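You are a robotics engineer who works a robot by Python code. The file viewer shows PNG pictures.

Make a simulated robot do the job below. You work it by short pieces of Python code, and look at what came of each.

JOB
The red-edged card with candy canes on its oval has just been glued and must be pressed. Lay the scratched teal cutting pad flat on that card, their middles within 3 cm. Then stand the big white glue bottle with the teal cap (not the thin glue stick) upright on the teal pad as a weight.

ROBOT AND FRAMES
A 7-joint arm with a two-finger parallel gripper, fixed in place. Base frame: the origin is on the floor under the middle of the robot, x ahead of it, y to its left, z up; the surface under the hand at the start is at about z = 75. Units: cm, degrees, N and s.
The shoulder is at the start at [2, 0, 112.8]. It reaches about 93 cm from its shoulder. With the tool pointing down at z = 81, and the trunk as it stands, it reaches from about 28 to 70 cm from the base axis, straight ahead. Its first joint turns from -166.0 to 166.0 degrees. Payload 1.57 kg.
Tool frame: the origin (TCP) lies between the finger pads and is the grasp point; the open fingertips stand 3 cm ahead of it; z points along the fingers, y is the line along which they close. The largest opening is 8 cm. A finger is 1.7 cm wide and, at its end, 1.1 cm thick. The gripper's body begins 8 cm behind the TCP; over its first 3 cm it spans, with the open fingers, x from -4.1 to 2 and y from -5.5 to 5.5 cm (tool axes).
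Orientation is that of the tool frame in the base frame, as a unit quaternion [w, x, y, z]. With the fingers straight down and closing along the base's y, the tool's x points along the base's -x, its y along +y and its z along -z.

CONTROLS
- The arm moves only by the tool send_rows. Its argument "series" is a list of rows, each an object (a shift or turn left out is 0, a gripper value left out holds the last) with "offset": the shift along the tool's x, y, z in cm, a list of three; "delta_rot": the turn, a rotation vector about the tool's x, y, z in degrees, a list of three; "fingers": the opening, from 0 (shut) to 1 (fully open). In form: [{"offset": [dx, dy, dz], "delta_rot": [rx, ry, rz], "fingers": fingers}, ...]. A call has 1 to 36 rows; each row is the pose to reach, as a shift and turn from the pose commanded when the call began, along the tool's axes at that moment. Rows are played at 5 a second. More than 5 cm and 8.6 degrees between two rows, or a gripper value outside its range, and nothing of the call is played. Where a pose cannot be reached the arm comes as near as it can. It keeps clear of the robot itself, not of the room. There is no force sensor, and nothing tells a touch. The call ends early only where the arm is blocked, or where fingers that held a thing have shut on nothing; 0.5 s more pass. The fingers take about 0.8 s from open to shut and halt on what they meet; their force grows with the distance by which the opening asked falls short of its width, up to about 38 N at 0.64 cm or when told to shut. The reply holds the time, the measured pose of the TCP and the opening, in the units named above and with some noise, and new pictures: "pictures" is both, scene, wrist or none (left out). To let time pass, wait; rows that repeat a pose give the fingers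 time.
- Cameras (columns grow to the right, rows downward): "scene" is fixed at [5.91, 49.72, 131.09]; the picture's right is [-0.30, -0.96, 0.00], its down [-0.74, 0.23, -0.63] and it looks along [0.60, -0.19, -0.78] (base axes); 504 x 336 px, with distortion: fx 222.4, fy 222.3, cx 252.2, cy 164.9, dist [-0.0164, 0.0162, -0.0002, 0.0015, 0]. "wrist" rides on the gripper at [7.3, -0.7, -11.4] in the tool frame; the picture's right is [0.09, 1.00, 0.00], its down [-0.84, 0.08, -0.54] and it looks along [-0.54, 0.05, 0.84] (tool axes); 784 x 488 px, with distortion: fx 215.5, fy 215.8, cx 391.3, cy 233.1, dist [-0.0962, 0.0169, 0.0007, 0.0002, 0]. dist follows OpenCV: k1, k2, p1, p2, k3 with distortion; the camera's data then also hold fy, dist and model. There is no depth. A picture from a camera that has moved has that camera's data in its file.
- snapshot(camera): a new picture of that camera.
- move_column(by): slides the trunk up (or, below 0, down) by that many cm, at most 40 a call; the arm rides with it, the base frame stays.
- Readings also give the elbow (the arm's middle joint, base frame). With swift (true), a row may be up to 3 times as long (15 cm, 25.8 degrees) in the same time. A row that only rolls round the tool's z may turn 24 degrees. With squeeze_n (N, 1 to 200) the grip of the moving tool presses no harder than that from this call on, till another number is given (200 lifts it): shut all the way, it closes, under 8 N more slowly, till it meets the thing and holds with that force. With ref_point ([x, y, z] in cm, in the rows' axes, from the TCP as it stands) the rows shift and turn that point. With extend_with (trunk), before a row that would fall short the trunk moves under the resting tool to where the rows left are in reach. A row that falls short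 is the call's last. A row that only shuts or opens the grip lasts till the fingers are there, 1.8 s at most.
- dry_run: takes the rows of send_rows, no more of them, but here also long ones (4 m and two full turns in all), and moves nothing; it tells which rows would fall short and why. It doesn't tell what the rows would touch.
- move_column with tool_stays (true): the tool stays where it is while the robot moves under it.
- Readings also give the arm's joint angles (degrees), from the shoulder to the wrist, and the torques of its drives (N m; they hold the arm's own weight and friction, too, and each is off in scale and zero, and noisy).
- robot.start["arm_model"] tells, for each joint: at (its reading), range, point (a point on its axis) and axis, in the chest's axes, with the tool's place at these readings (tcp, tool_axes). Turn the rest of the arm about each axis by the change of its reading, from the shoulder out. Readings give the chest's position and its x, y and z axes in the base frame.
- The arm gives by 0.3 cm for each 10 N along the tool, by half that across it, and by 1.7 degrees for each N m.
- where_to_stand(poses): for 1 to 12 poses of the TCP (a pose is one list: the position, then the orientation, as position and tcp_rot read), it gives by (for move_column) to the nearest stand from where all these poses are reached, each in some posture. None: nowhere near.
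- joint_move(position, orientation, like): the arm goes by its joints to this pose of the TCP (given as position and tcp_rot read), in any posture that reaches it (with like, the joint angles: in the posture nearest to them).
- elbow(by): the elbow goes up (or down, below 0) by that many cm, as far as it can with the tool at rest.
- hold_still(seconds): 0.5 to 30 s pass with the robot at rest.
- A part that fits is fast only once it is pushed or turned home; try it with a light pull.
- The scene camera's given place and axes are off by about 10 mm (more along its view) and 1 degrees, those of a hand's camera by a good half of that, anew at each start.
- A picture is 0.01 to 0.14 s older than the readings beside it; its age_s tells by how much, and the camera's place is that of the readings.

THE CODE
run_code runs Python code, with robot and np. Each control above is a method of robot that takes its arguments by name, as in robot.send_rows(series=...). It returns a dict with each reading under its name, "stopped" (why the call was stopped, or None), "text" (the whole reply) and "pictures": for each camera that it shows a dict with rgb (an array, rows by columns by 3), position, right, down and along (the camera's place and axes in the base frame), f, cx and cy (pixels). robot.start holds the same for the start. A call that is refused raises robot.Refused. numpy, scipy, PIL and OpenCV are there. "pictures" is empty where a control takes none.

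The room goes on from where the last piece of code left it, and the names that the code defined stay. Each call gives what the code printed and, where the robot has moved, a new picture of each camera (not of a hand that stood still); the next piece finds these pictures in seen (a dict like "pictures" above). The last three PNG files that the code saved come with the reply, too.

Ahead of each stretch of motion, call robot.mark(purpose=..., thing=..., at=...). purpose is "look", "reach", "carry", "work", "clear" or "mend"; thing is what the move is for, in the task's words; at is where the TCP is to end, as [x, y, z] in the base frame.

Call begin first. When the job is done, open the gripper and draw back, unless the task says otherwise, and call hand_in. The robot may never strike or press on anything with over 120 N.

Request:
begin()

```text
The code runs in /workdir/runs/start0.
clock: 0.0
position: [43.8, 15.53, 100.36]
tcp_rot: [0.0, 0.0, 1.0, -0.001]
gripper_width: 8.02
joint angles: [-20.4, 24.3, -0.1, 110.0, 0.0, 45.7, 20.3]
joint torques: [-0.05, -12.19, -0.05, -5.44, 0.07, -0.03, 0.01]
elbow: [18.76, 6.33, 144.37]
trunk travel left (down, up): [-30.8, 17.2]
chest position: [-0.03, 0.02, 112.78]
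chest axes: [[1.0, 0.0, 0.0], [0.0, 1.0, 0.0], [0.0, 0.0, 1.0]]
at 0 s; pictures: scene, wrist
```

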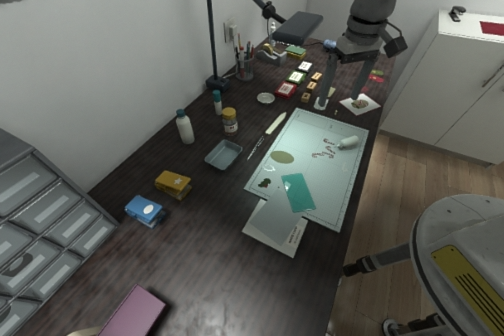

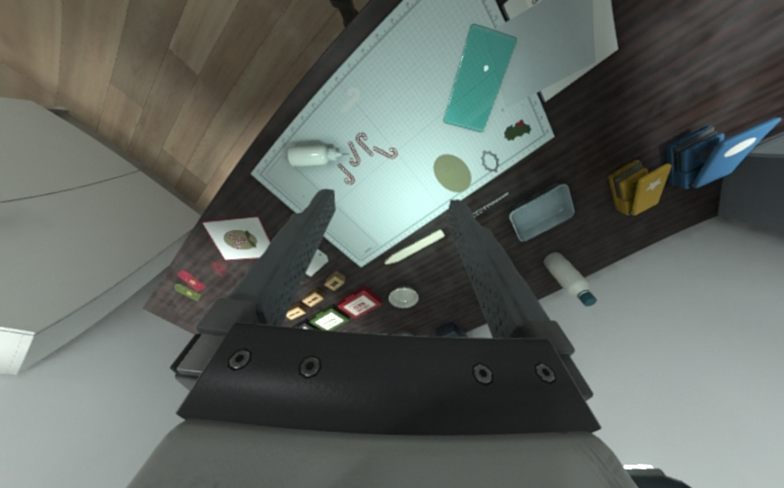

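```python
from PIL import Image
import cv2, json
s=robot.start
for k,v in s.items():
    if k!='pictures': print(k, v)
for c,p in s['pictures'].items():
    print(c,{k:v for k,v in p.items() if k!='rgb'})
    Image.fromarray(p['rgb']).resize((p['rgb'].shape[1]*3,p['rgb'].shape[0]*3),Image.LANCZOS).save(f'{c}0.png')
print([m for m in dir(robot) if not m.startswith('_')])
```

```text
stopped None
text clock: 0.0
position: [43.8, 15.53, 100.36]
tcp_rot: [0.0, 0.0, 1.0, -0.001]
gripper_width: 8.02
joint angles: [-20.4, 24.3, -0.1, 110.0, 0.0, 45.7, 20.3]
joint torques: [-0.05, -12.19, -0.05, -5.44, 0.07, -0.03, 0.01]
elbow: [18.76, 6.33, 144.37]
trunk travel left (down, up): [-30.8, 17.2]
chest position: [-0.03, 0.02, 112.78]
chest axes: [[1.0, 0.0, 0.0], [0.0, 1.0, 0.0], [0.0, 0.0, 1.0]]
clock 0.0
position [43.8, 15.53, 100.36]
tcp_rot [0.0, 0.0, 1.0, -0.001]
gripper_width 8.02
joint angles [-20.4, 24.3, -0.1, 110.0, 0.0, 45.7, 20.3]
joint torques [-0.05, -12.19, -0.05, -5.44, 0.07, -0.03, 0.01]
elbow [18.76, 6.33, 144.37]
trunk travel left (down, up) [-30.8, 17.2]
chest position [-0.03, 0.02, 112.78]
chest axes [[1.0, 0.0, 0.0], [0.0, 1.0, 0.0], [0.0, 0.0, 1.0]]
arm_model {'at': [-20.41, 24.29, -0.1, 109.96, 0.04, 45.74, 20.28], 'range': [[-164.0, 164.0], [-84.0, 118.0], [-147.0, 147.0], [2.0, 147.0], [-164.0, 164.0], [-115.0, 115.0], [-172.0, 172.0]], 'point': [[2.0, 0.0, -14.0], [2.0, 0.0, 0.0], [6.16, 1.55, 9.84], [18.8, 6.24, 31.41], [28.35, 9.78, 26.26], [43.89, 15.51, 10.13], [43.89, 15.51, 3.13]], 'axis': [[0.0, 0.0, -1.0], [-0.3487, 0.9372, 0.0], [0.3856, 0.1434, 0.9115], [-0.3471, 0.9378, -0.0007], [0.6719, 0.2482, -0.6978], [-0.3467, 0.938, -0.0003], [0.0002, -0.0002, -1.0]], 'slides': [False, False, False, False, False, False, False], 'tcp': [43.89, 15.51, -12.37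], 'tool_axes': [[-1.0, 0.0, -0.0002], [0.0, 1.0, -0.0002], [0.0002, -0.0002, -1.0]]}
scene {'position': array([  5.91,  49.72, 131.09]), 'right': array([-0.2951, -0.9555,  0.    ]), 'down': array([-0.7432,  0.2295, -0.6285]), 'along': array([ 0.6005, -0.1855, -0.7778]), 'f': 222.4, 'cx': 252.2, 'cy': 164.9, 'fy': 222.3, 'dist': array([-0.0164,  0.0162, -0.0002,  0.0015,  0.    ]), 'model': 'radial', 'age_s': 0.051}
wrist {'position': array([ 36.56,  15.02, 112.02]), 'right': array([-0.0919,  0.9957,  0.0014]), 'down': array([0.8373, 0.0765, 0.5413]), 'along': array([ 0.5389,  0.0509, -0.8408]), 'f': 215.5, 'cx': 391.3, 'cy': 233.1, 'fy': 215.8, 'dist': array([-0.0962,  0.0169,  0.0007,  0.0002,  0.    ]), 'model': 'radial', 'age_s': 0.027}
['Refused', 'start']
at 0 s; pictures: scene0.png
```

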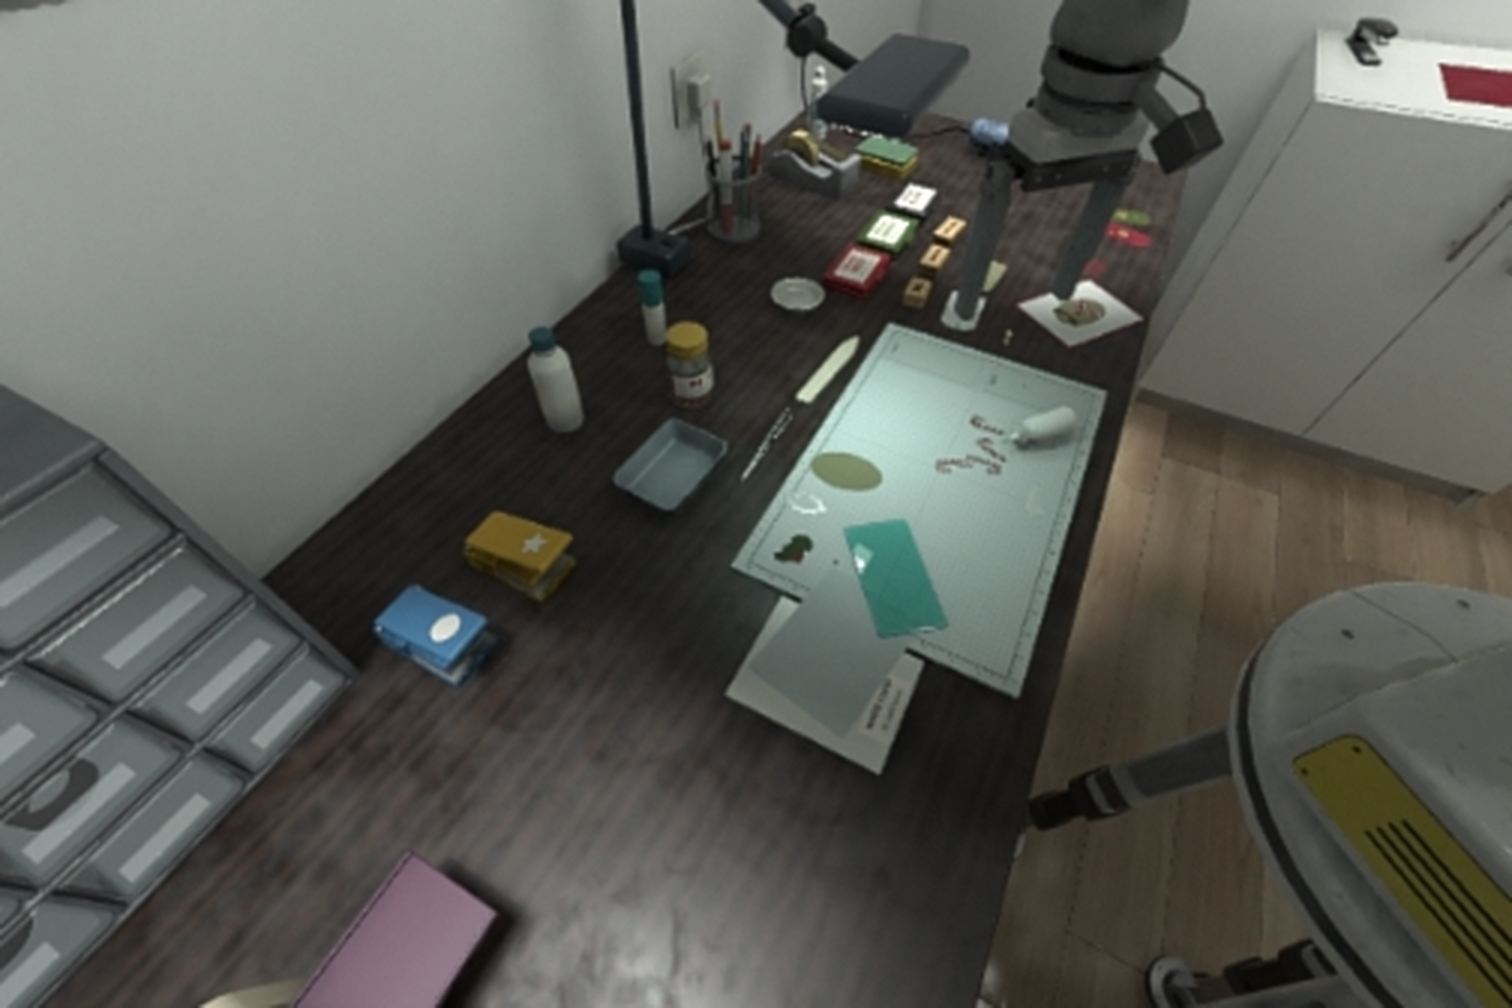

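View /workdir/runs/start0/wrist0.png

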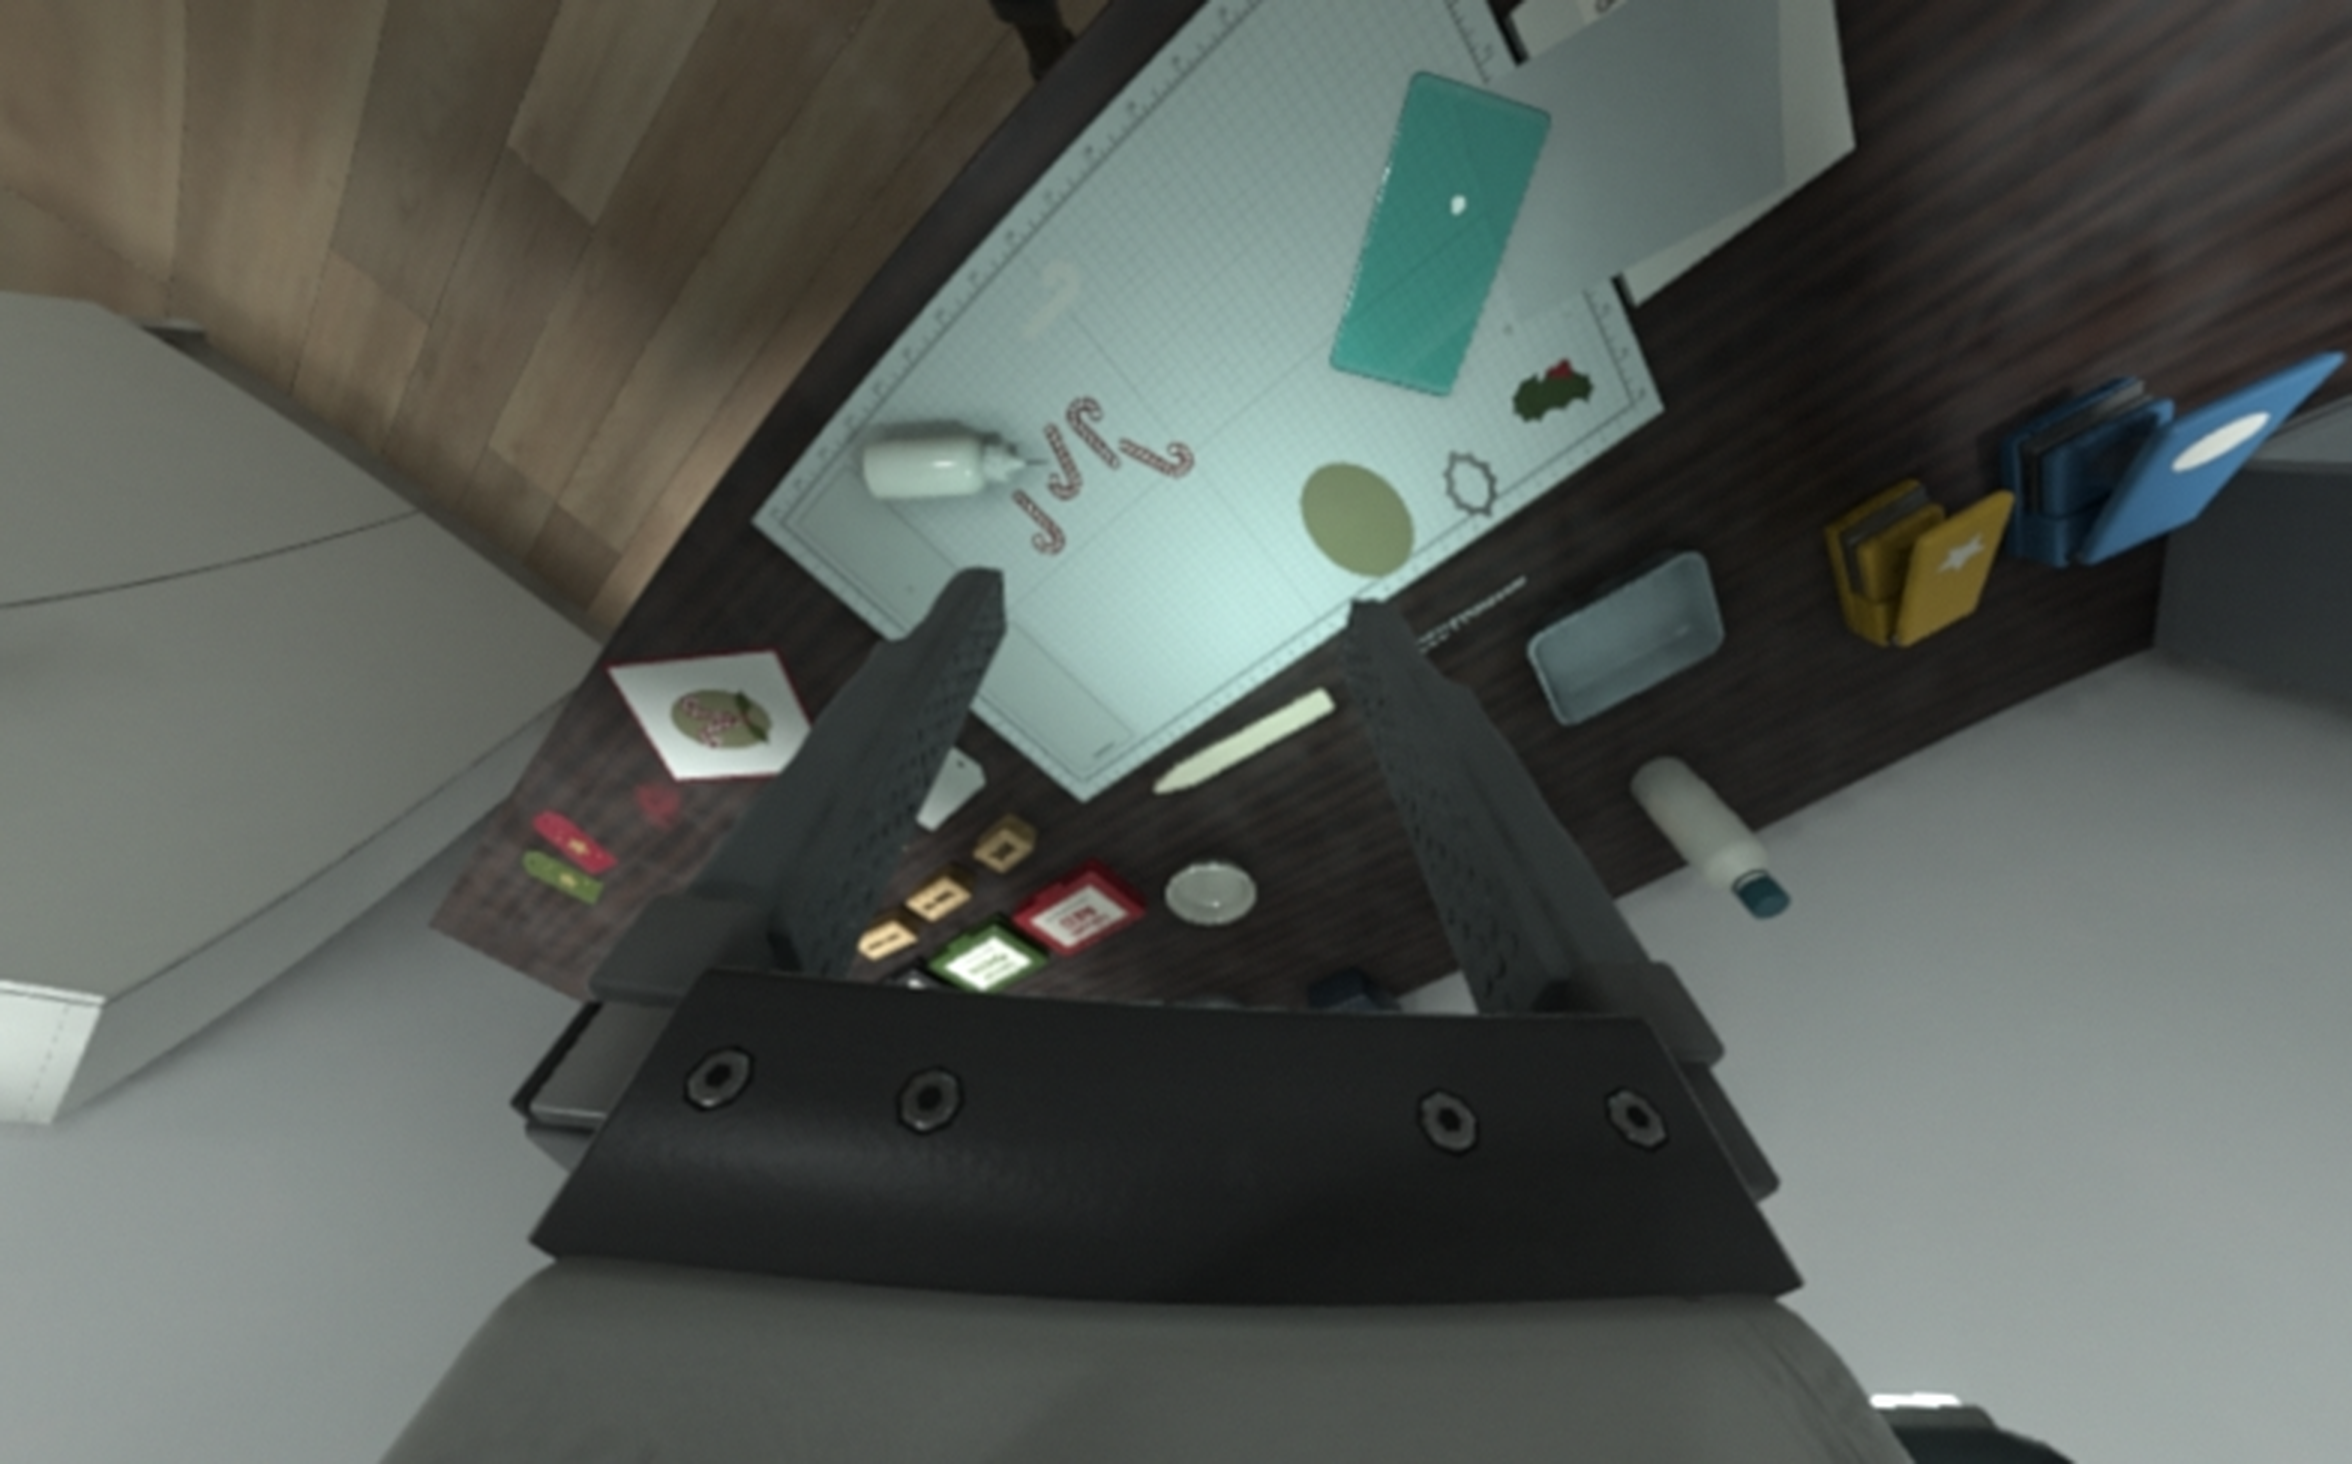

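```python
from scipy.spatial.transform import Rotation as R, Slerp
from PIL import ImageDraw
def K(p): return np.array([[p['f'],0,p['cx']],[0,p.get('fy',p['f']),p['cy']],[0,0,1.]])
def Rc(p):
    M=np.array([p['right'],p['down'],p['along']]); u,_,vt=np.linalg.svd(M); return u@vt
def proj(p,X):
    X=np.atleast_2d(np.array(X,float)); c=(X-p['position'])@Rc(p).T
    x=c[:,0]/c[:,2]; y=c[:,1]/c[:,2]; k1,k2,p1,p2,k3=p['dist']; r2=x*x+y*y
    f=1+k1*r2+k2*r2**2+k3*r2**3
    xd=x*f+2*p1*x*y+p2*(r2+2*x*x); yd=y*f+p1*(r2+2*y*y)+2*p2*x*y
    uv=np.c_[xd*p['f']+p['cx'],yd*p['fy']+p['cy']]
    uv[c[:,2]<=0]=-1e4
    return uv
def ray(p,uv):
    uv=np.array(uv,float).reshape(-1,1,2)
    n=cv2.undistortPointsIter(uv,K(p),np.array(p['dist']),None,None,(3,200,1e-10)).reshape(-1,2)
    d=np.c_[n,np.ones(len(n))]@Rc(p); return d/np.linalg.norm(d,axis=1,keepdims=True)
def onz(p,uv,z):
    d=ray(p,uv); return p['position']+d*((z-p['position'][2])/d[:,2])[:,None]
def tri(obs):
    A=np.zeros((3,3));b=np.zeros(3)
    for p,uv in obs:
        d=ray(p,uv)[0];M=np.eye(3)-np.outer(d,d);A+=M;b+=M@p['position']
    X=np.linalg.solve(A,b)
    return X,[np.round(proj(p,X)[0]-uv,1) for p,uv in obs]
def avg(cam,n=6):
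    ps=[robot.snapshot(camera=cam)['pictures'][cam] for i in range(n)]
    p=dict(ps[0]); p['rgb']=np.mean([q['rgb'] for q in ps],0).round().astype(np.uint8)
    for k in ['position','right','down','along']: p[k]=np.mean([q[k] for q in ps],0)
    return p
def crop(p,u0,v0,u1,v1,sc,name,pts=None,gamma=1.0,step=10):
    a=p['rgb'][v0:v1,u0:u1]; a=(255*(a/255.)**gamma).astype(np.uint8)
    im=Image.fromarray(a).resize(((u1-u0)*sc,(v1-v0)*sc),Image.BICUBIC); d=ImageDraw.Draw(im)
    for u in range((u0//step+1)*step,u1,step):
        x=(u-u0+.5)*sc; d.line([x,0,x,8],fill='yellow'); d.text((x-8,10),str(u),fill='yellow')
    for v in range((v0//step+1)*step,v1,step):
        y=(v-v0+.5)*sc; d.line([0,y,8,y],fill='yellow'); d.text((10,y-5),str(v),fill='yellow')
    if pts is not None:
        for u,v in pts:
            x=(u-u0+.5)*sc;y=(v-v0+.5)*sc; d.ellipse([x-2,y-2,x+2,y+2],fill='red')
    im.save(name); return im
def ortho(p,x0,x1,y0,y1,z,sc,name=None,step=5,gamma=1.0):
    # picture up = +x, left = +y
    xs=x1-(np.arange(int((x1-x0)*sc))+.5)/sc; ys=y1-(np.arange(int((y1-y0)*sc))+.5)/sc
    Y,X=np.meshgrid(ys,xs); uv=proj(p,np.c_[X.ravel(),Y.ravel(),np.full(X.size,z)]).reshape(X.shape+(2,)).astype(np.float32)
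    a=cv2.remap(p['rgb'],uv[...,0],uv[...,1],cv2.INTER_CUBIC); a=(255*(a/255.)**gamma).astype(np.uint8)
    im=Image.fromarray(a); d=ImageDraw.Draw(im)
    for x in np.arange(np.ceil(x0/step)*step,x1,step):
        d.text((2,(x1-x)*sc-5),'%g'%x,fill='yellow')
        for y in np.arange(np.ceil(y0/step)*step,y1,step):
            u=(y1-y)*sc;v=(x1-x)*sc; d.line([u-3,v,u+3,v],fill='yellow'); d.line([u,v-3,u,v+3],fill='yellow')
    for y in np.arange(np.ceil(y0/step)*step,y1,step): d.text(((y1-y)*sc-6,2),'%g'%y,fill='yellow')
    if name: im.save(name)
    return im
S0=avg('scene');W0=avg('wrist')
print(W0['position'],W0['along'])
ortho(S0,5,95,-50,60,75,12,'oS.png',gamma=.7); ortho(W0,5,95,-50,60,75,12,'oW.png',gamma=.7)
```

```text
[ 36.56  15.02 112.02] [ 0.5389  0.0509 -0.8408]
at 0 s; pictures: oS.png, oW.png
```

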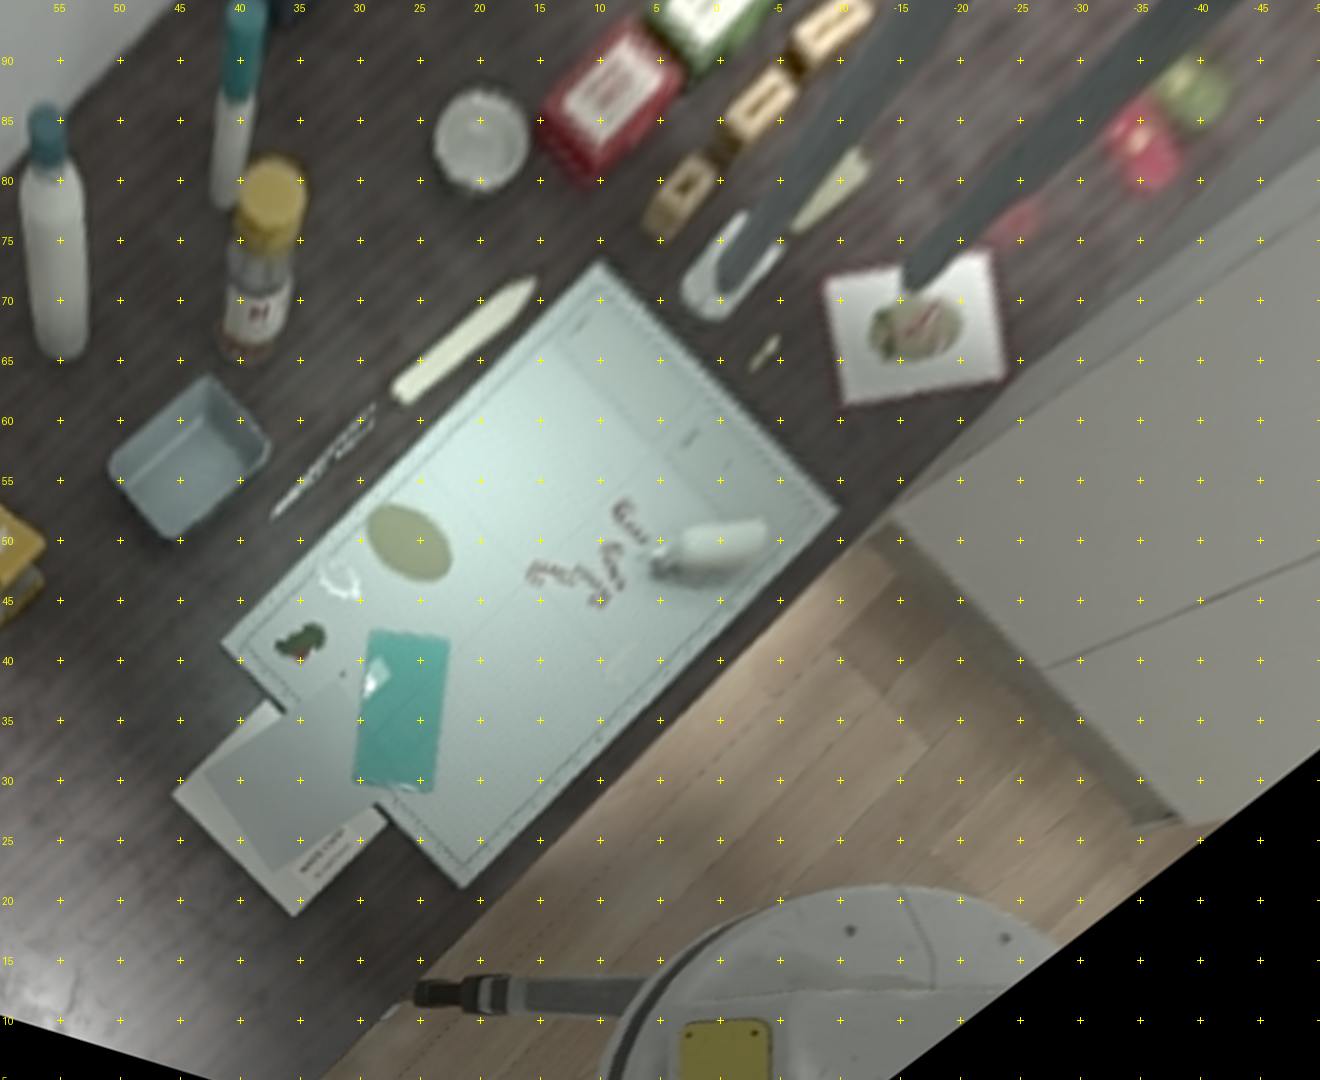

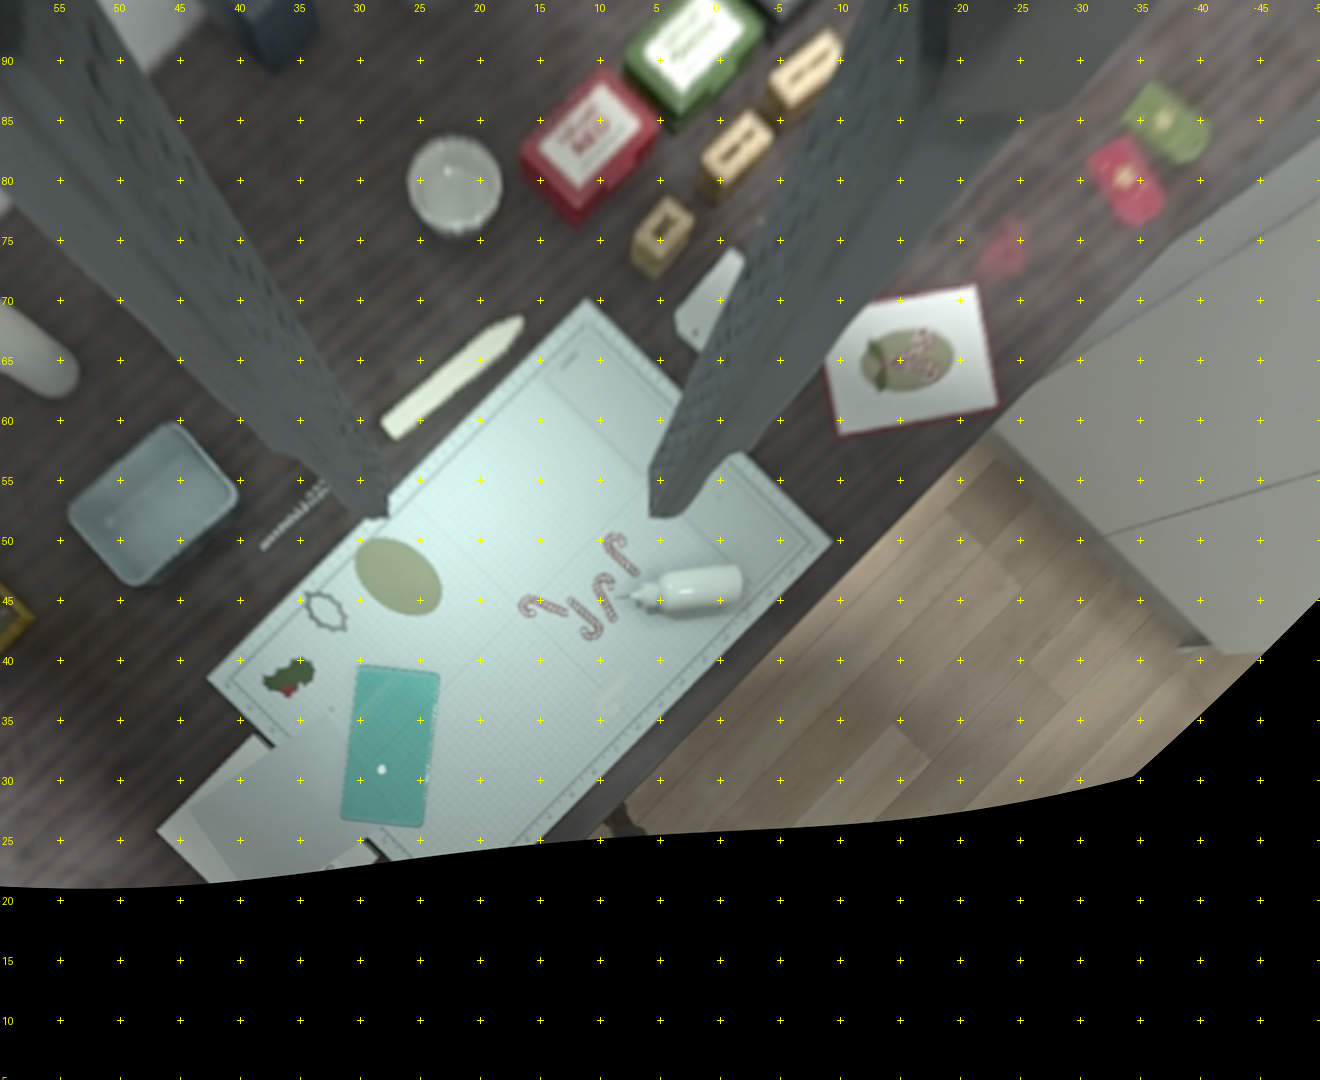

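```python
crop(S0,230,0,420,130,7,'a.png',gamma=.7)
crop(W0,420,5,570,150,8,'b.png')
crop(W0,520,230,784,488,4,'c.png',gamma=.6,step=20)
```

```text
at 0 s; pictures: a.png, b.png, c.png
```

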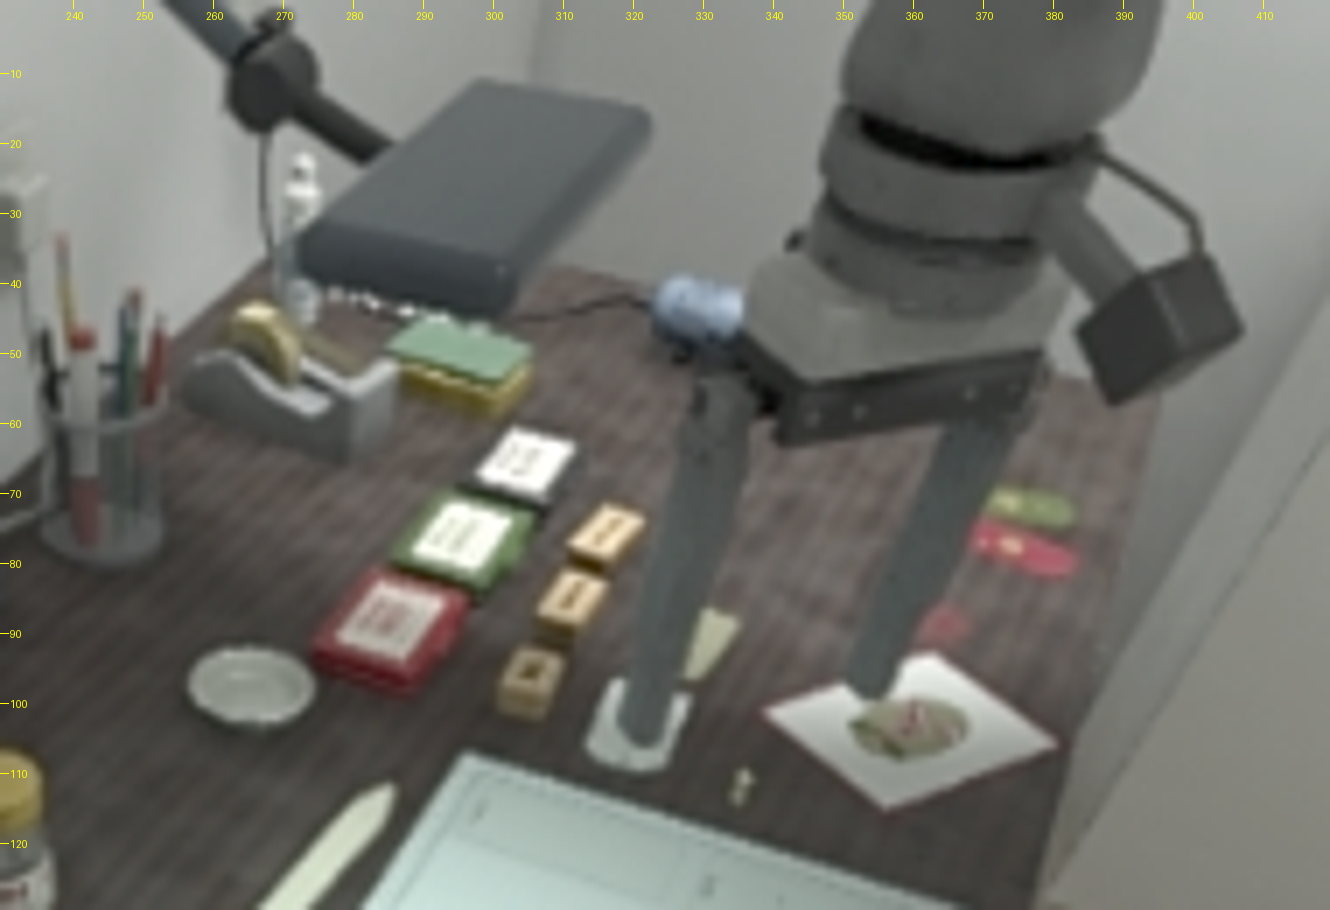

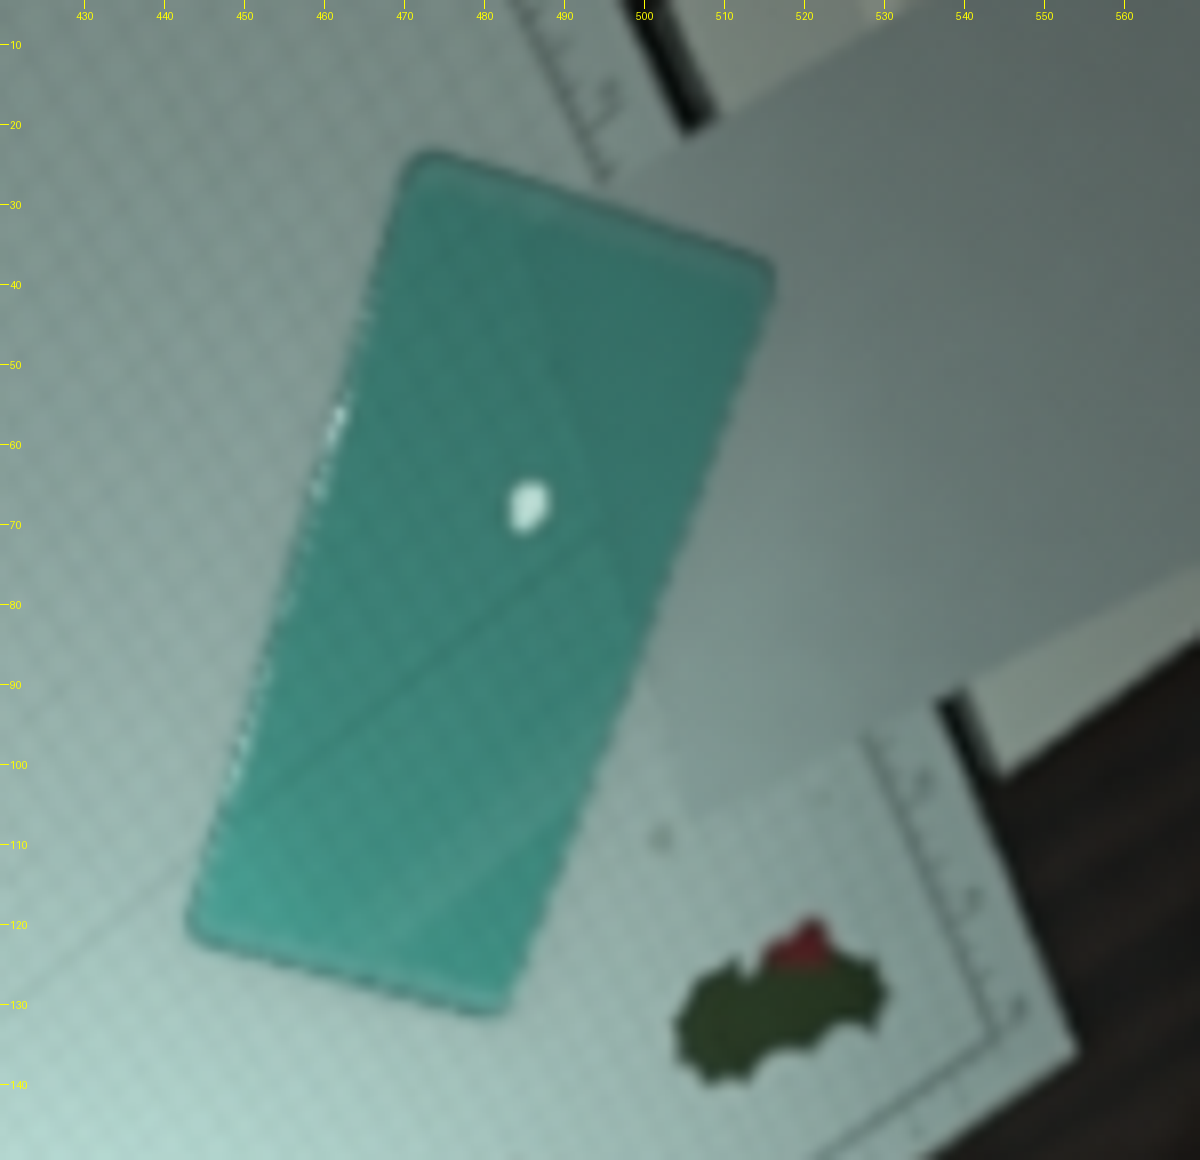

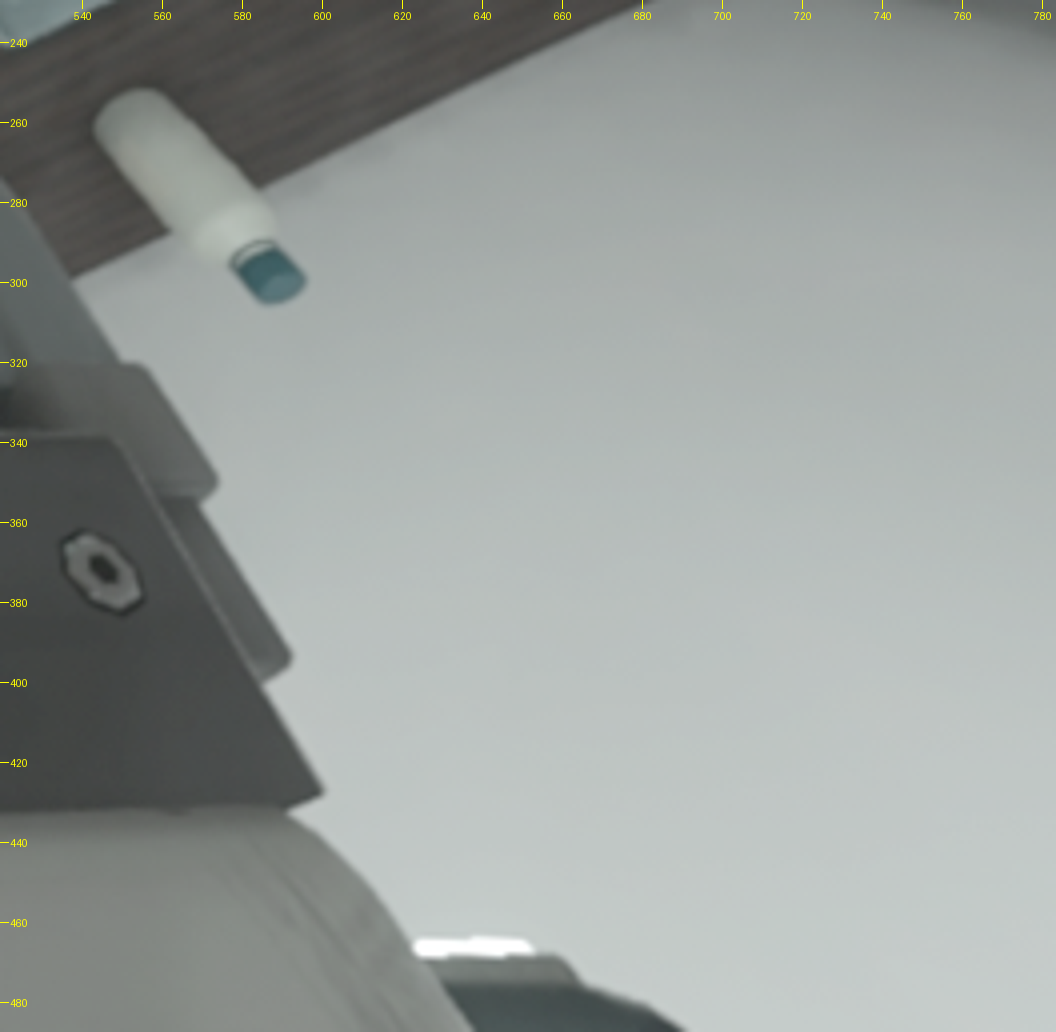

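```python
np.set_printoptions(precision=2,suppress=True,linewidth=160)
for z in [100,105,110,113,116,120]:
    print(z,onz(S0,[(272,33),(302,37),(322,16),(298,11),(268,11)],z)[:,:2].round(1).tolist())
print(ray(W0,[(625,466),(652,466),(660,470),(690,487)]))
print(onz(S0,[(218,86)],76))
tcp=np.array(s['position']); Rt=R.from_quat(np.roll(s['tcp_rot'],-1))
tips=np.array([[x,y,3] for x in(-.85,.85) for y in(-5.1,-4,4,5.1)])
crop(W0,290,170,490,270,7,'a.png',proj(W0,tcp+Rt.apply(tips)),gamma=.6)
crop(S0,300,50,400,120,12,'b.png',proj(S0,tcp+Rt.apply(tips)),gamma=.6)
crop(S0,160,70,260,180,10,'c.png',gamma=.6)
```

```text
100 [[84.2, 18.4], [78.0, 9.9], [93.9, -6.2], [102.1, 0.4], [105.8, 12.1]]
105 [[71.6, 23.4], [66.4, 16.3], [79.8, 2.8], [86.6, 8.3], [89.7, 18.2]]
110 [[59.0, 28.5], [54.8, 22.7], [65.6, 11.8], [71.1, 16.3], [73.7, 24.2]]
113 [[51.5, 31.5], [47.9, 26.5], [57.1, 17.2], [61.9, 21.0], [64.0, 27.9]]
116 [[43.9, 34.5], [40.9, 30.4], [48.6, 22.6], [52.6, 25.8], [54.4, 31.5]]
120 [[33.8, 38.5], [31.6, 35.5], [37.3, 29.8], [40.2, 32.1], [41.5, 36.3]]
[[ 0.72  0.69 -0.08]
 [ 0.69  0.72 -0.08]
 [ 0.68  0.73 -0.08]
 [ 0.66  0.75 -0.06]]
[[96.41 37.83 76.  ]]
at 0 s; pictures: a.png, b.png, c.png
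```

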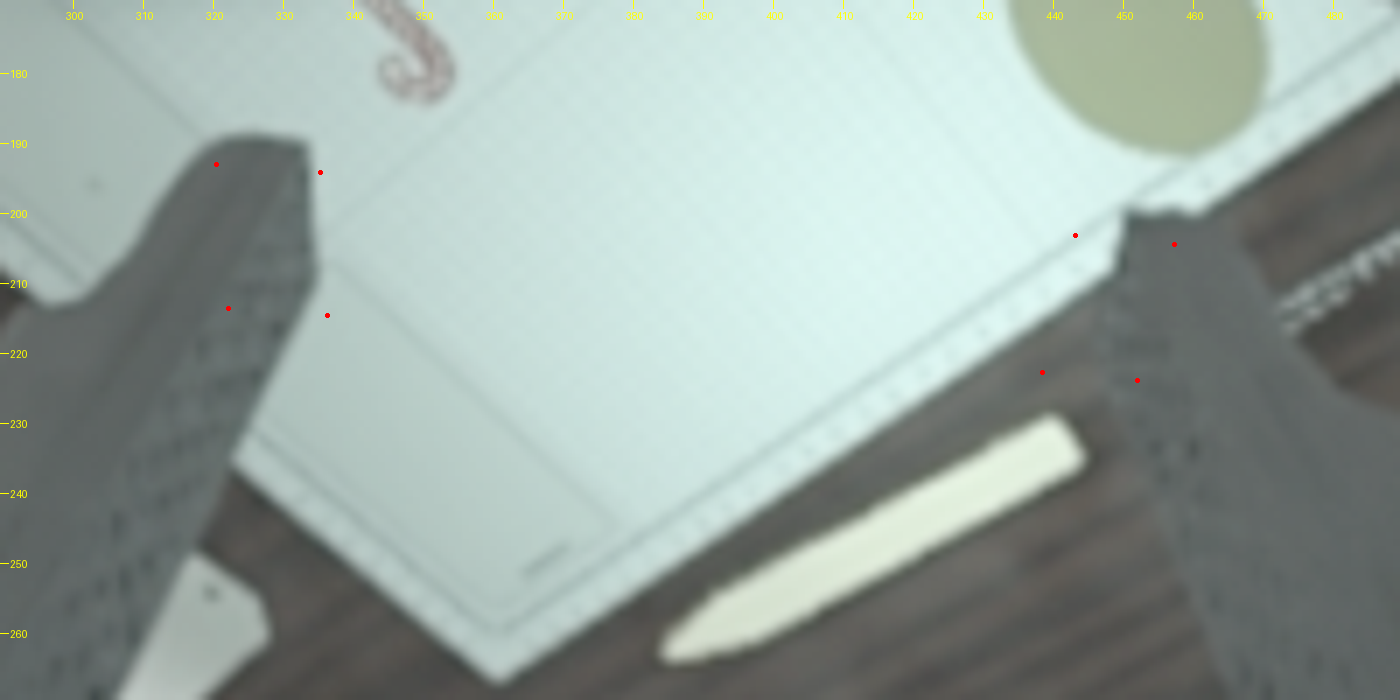

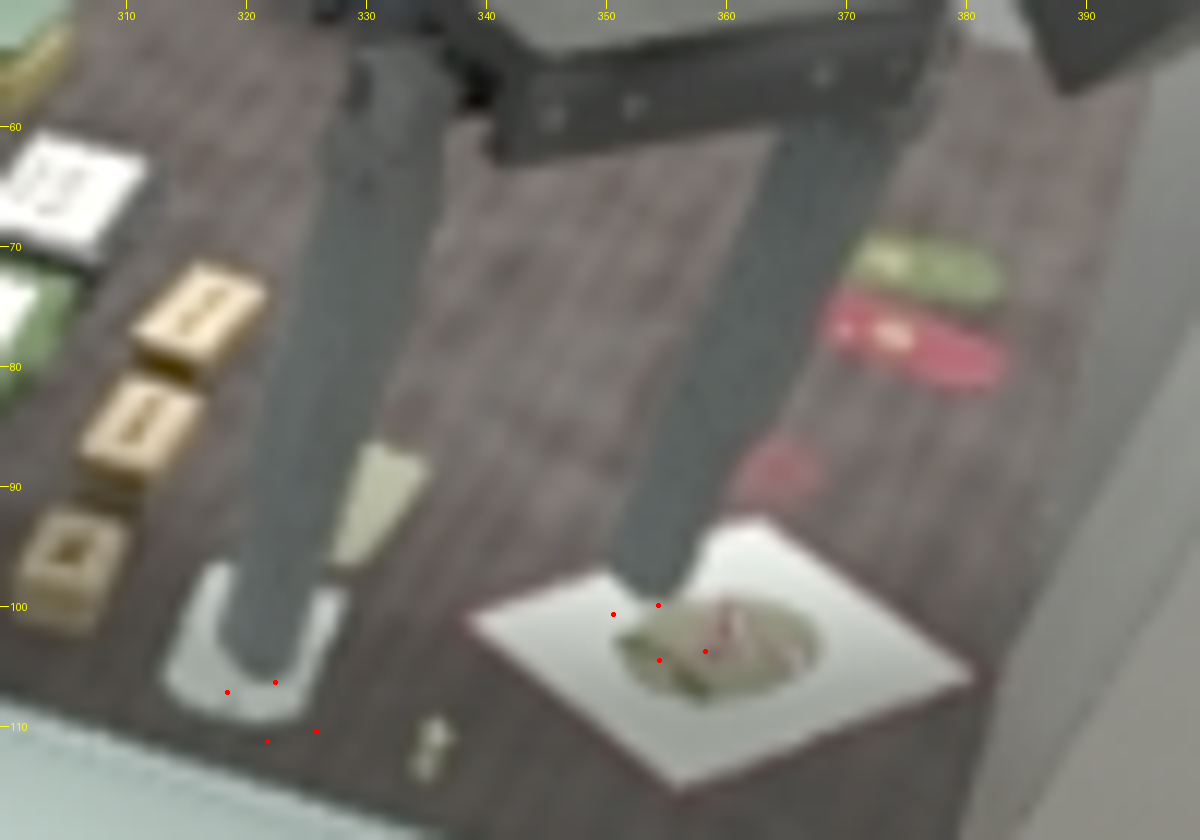

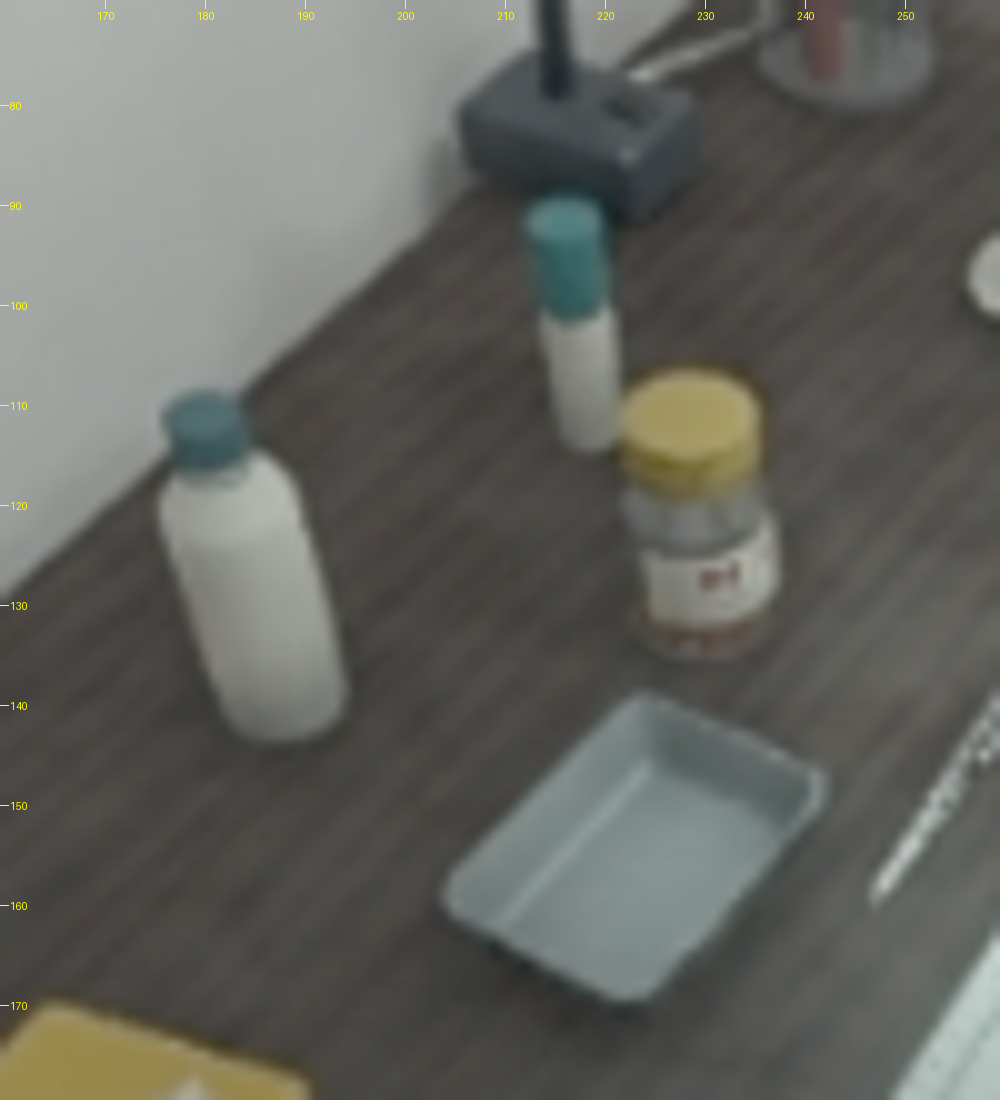

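```python
r=robot.snapshot(camera='wrist'); print({k:v for k,v in r.items() if k!='pictures'})
AM=s['arm_model']
def fk(q,chest=np.array([0,0,112.8])):
    Rm=np.eye(3);t=np.zeros(3);pts=[]
    for i in range(7):
        p=np.array(AM['point'][i]);a=np.array(AM['axis'][i]);a=a/np.linalg.norm(a)
        pts.append(Rm@p+t+chest)
        Ri=R.from_rotvec(a*np.radians(q[i]-AM['at'][i])).as_matrix()
        t=t+Rm@(p-Ri@p);Rm=Rm@Ri
    return Rm@np.array(AM['tcp'])+t+chest, Rm@np.array(AM['tool_axes']).T, np.array(pts)
R0=R.from_matrix(np.diag([-1,1,-1.]))
def ori(yaw,tilt=0): # tilt: fingers lean outward from straight down
    return R.from_euler('z',yaw,degrees=True)*R.from_euler('y',-tilt,degrees=True)*R0
def wq(Rr): return np.roll(Rr.as_quat(),1).tolist()
cmd={'p':np.array([43.83,15.52,100.38]),'R':R0}
def rows_of(poses,base=None):
    b=base or cmd; out=[]
    for p,Rr,g in poses:
        d={'offset':b['R'].inv().apply(np.array(p)-b['p']).tolist(),'delta_rot':(b['R'].inv()*Rr).as_rotvec(degrees=True).tolist()}
        if g is not None: d['fingers']=float(g)
        out.append(d)
    return out
print(ori(41,60).as_matrix())
print(robot.dry_run(series=rows_of([((33,27.5,88),ori(-6),None),((33,27.5,78.3),ori(-6),None),((33,27.5,86),ori(-6),None),((65.5,-15.7,85),ori(-80),None),((65.5,-15.7,78.2),ori(-80),None),((65.5,-15.7,86),ori(-80),None)]))['text'])
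for t in (30,45,60,75,90):
    print(t,robot.where_to_stand(poses=[[64.5,55,83]+wq(ori(41,t)),[64.5,55,89]+wq(ori(41,t)),[65.5,-15.7,83.5]+wq(ori(-14,t))])['text'])
```

```text
{'stopped': None, 'text': 'taken', 'taken': ''}
[[-0.38 -0.66  0.65]
 [-0.33  0.75  0.57]
 [-0.87  0.   -0.5 ]]
every row is in reach
30 by: None
45 by: None
60 by: -10.0
75 by: -20.0
90 by: -20.0
at 0 s; pictures: scene, wrist
```

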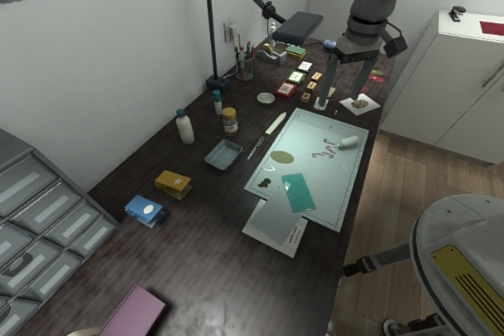

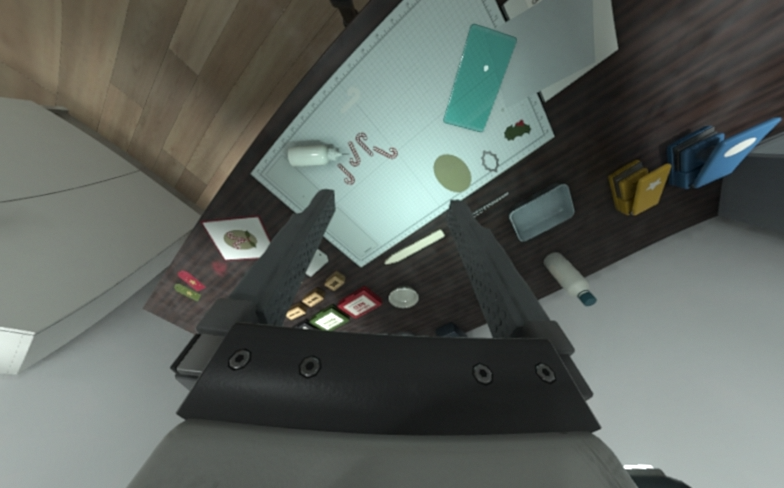

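```python
from scipy.interpolate import CubicSpline, PchipInterpolator
log=[]
def ease(t): return t*t*(3-2*t)
def line(p,Rr,n,g=None):
    sl=Slerp([0,1],R.concatenate([cmd['R'],Rr])); p=np.array(p,float)
    return [(cmd['p']+(p-cmd['p'])*ease(t),sl(ease(t)),g) for t in np.arange(1,n+1)/n]
def play(poses,**kw):
    r=robot.send_rows(series=rows_of(poses),**kw)
    cmd['p']=np.array(poses[-1][0],float);cmd['R']=poses[-1][1]
    log.append((dict(cmd),r)); print('cmd',cmd['p'],r['stopped']); print(r['text']); return r
robot.mark(purpose='reach',thing='teal cutting pad',at=[33.2,27.4,78.4])
r1=play(line((33.3,27.4,87),ori(-6),12))
S1=avg('scene');W1=avg('wrist')
print({k:v for k,v in W1.items() if k!='rgb'})
ortho(W1,15,65,-10,50,75.3,20,'oW.png',gamma=.8)
```

```text
cmd [33.3 27.4 87. ] None
clock: 3.0
position: [33.4, 27.35, 86.96]
tcp_rot: [-0.001, 0.051, 0.999, 0.0]
gripper_width: 8.02
joint angles: [-41.8, 37.6, -0.8, 118.3, 1.2, 24.2, 46.0]
joint torques: [-0.05, -13.73, -0.48, -3.5, 0.0, -0.1, 0.02]
elbow: [20.4, 16.35, 139.08]
joints allow a turn about the tool's z of: [180.0, -280.0]
trunk travel left (down, up): [-30.8, 17.2]
chest position: [-0.03, 0.02, 112.78]
chest axes: [[1.0, 0.0, 0.0], [0.0, 1.0, 0.0], [0.0, 0.0, 1.0]]
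{'position': array([25.97, 27.44, 98.47]), 'right': array([0.01, 1.  , 0.  ]), 'down': array([ 0.84, -0.01,  0.54]), 'along': array([ 0.54, -0.01, -0.84]), 'f': 215.5, 'cx': 391.3, 'cy': 233.1, 'fy': 215.8, 'dist': array([-0.1 ,  0.02,  0.  ,  0.  ,  0.  ]), 'model': 'radial', 'age_s': 0.031}
at 3 s; pictures: scene, wrist, oW.png
```

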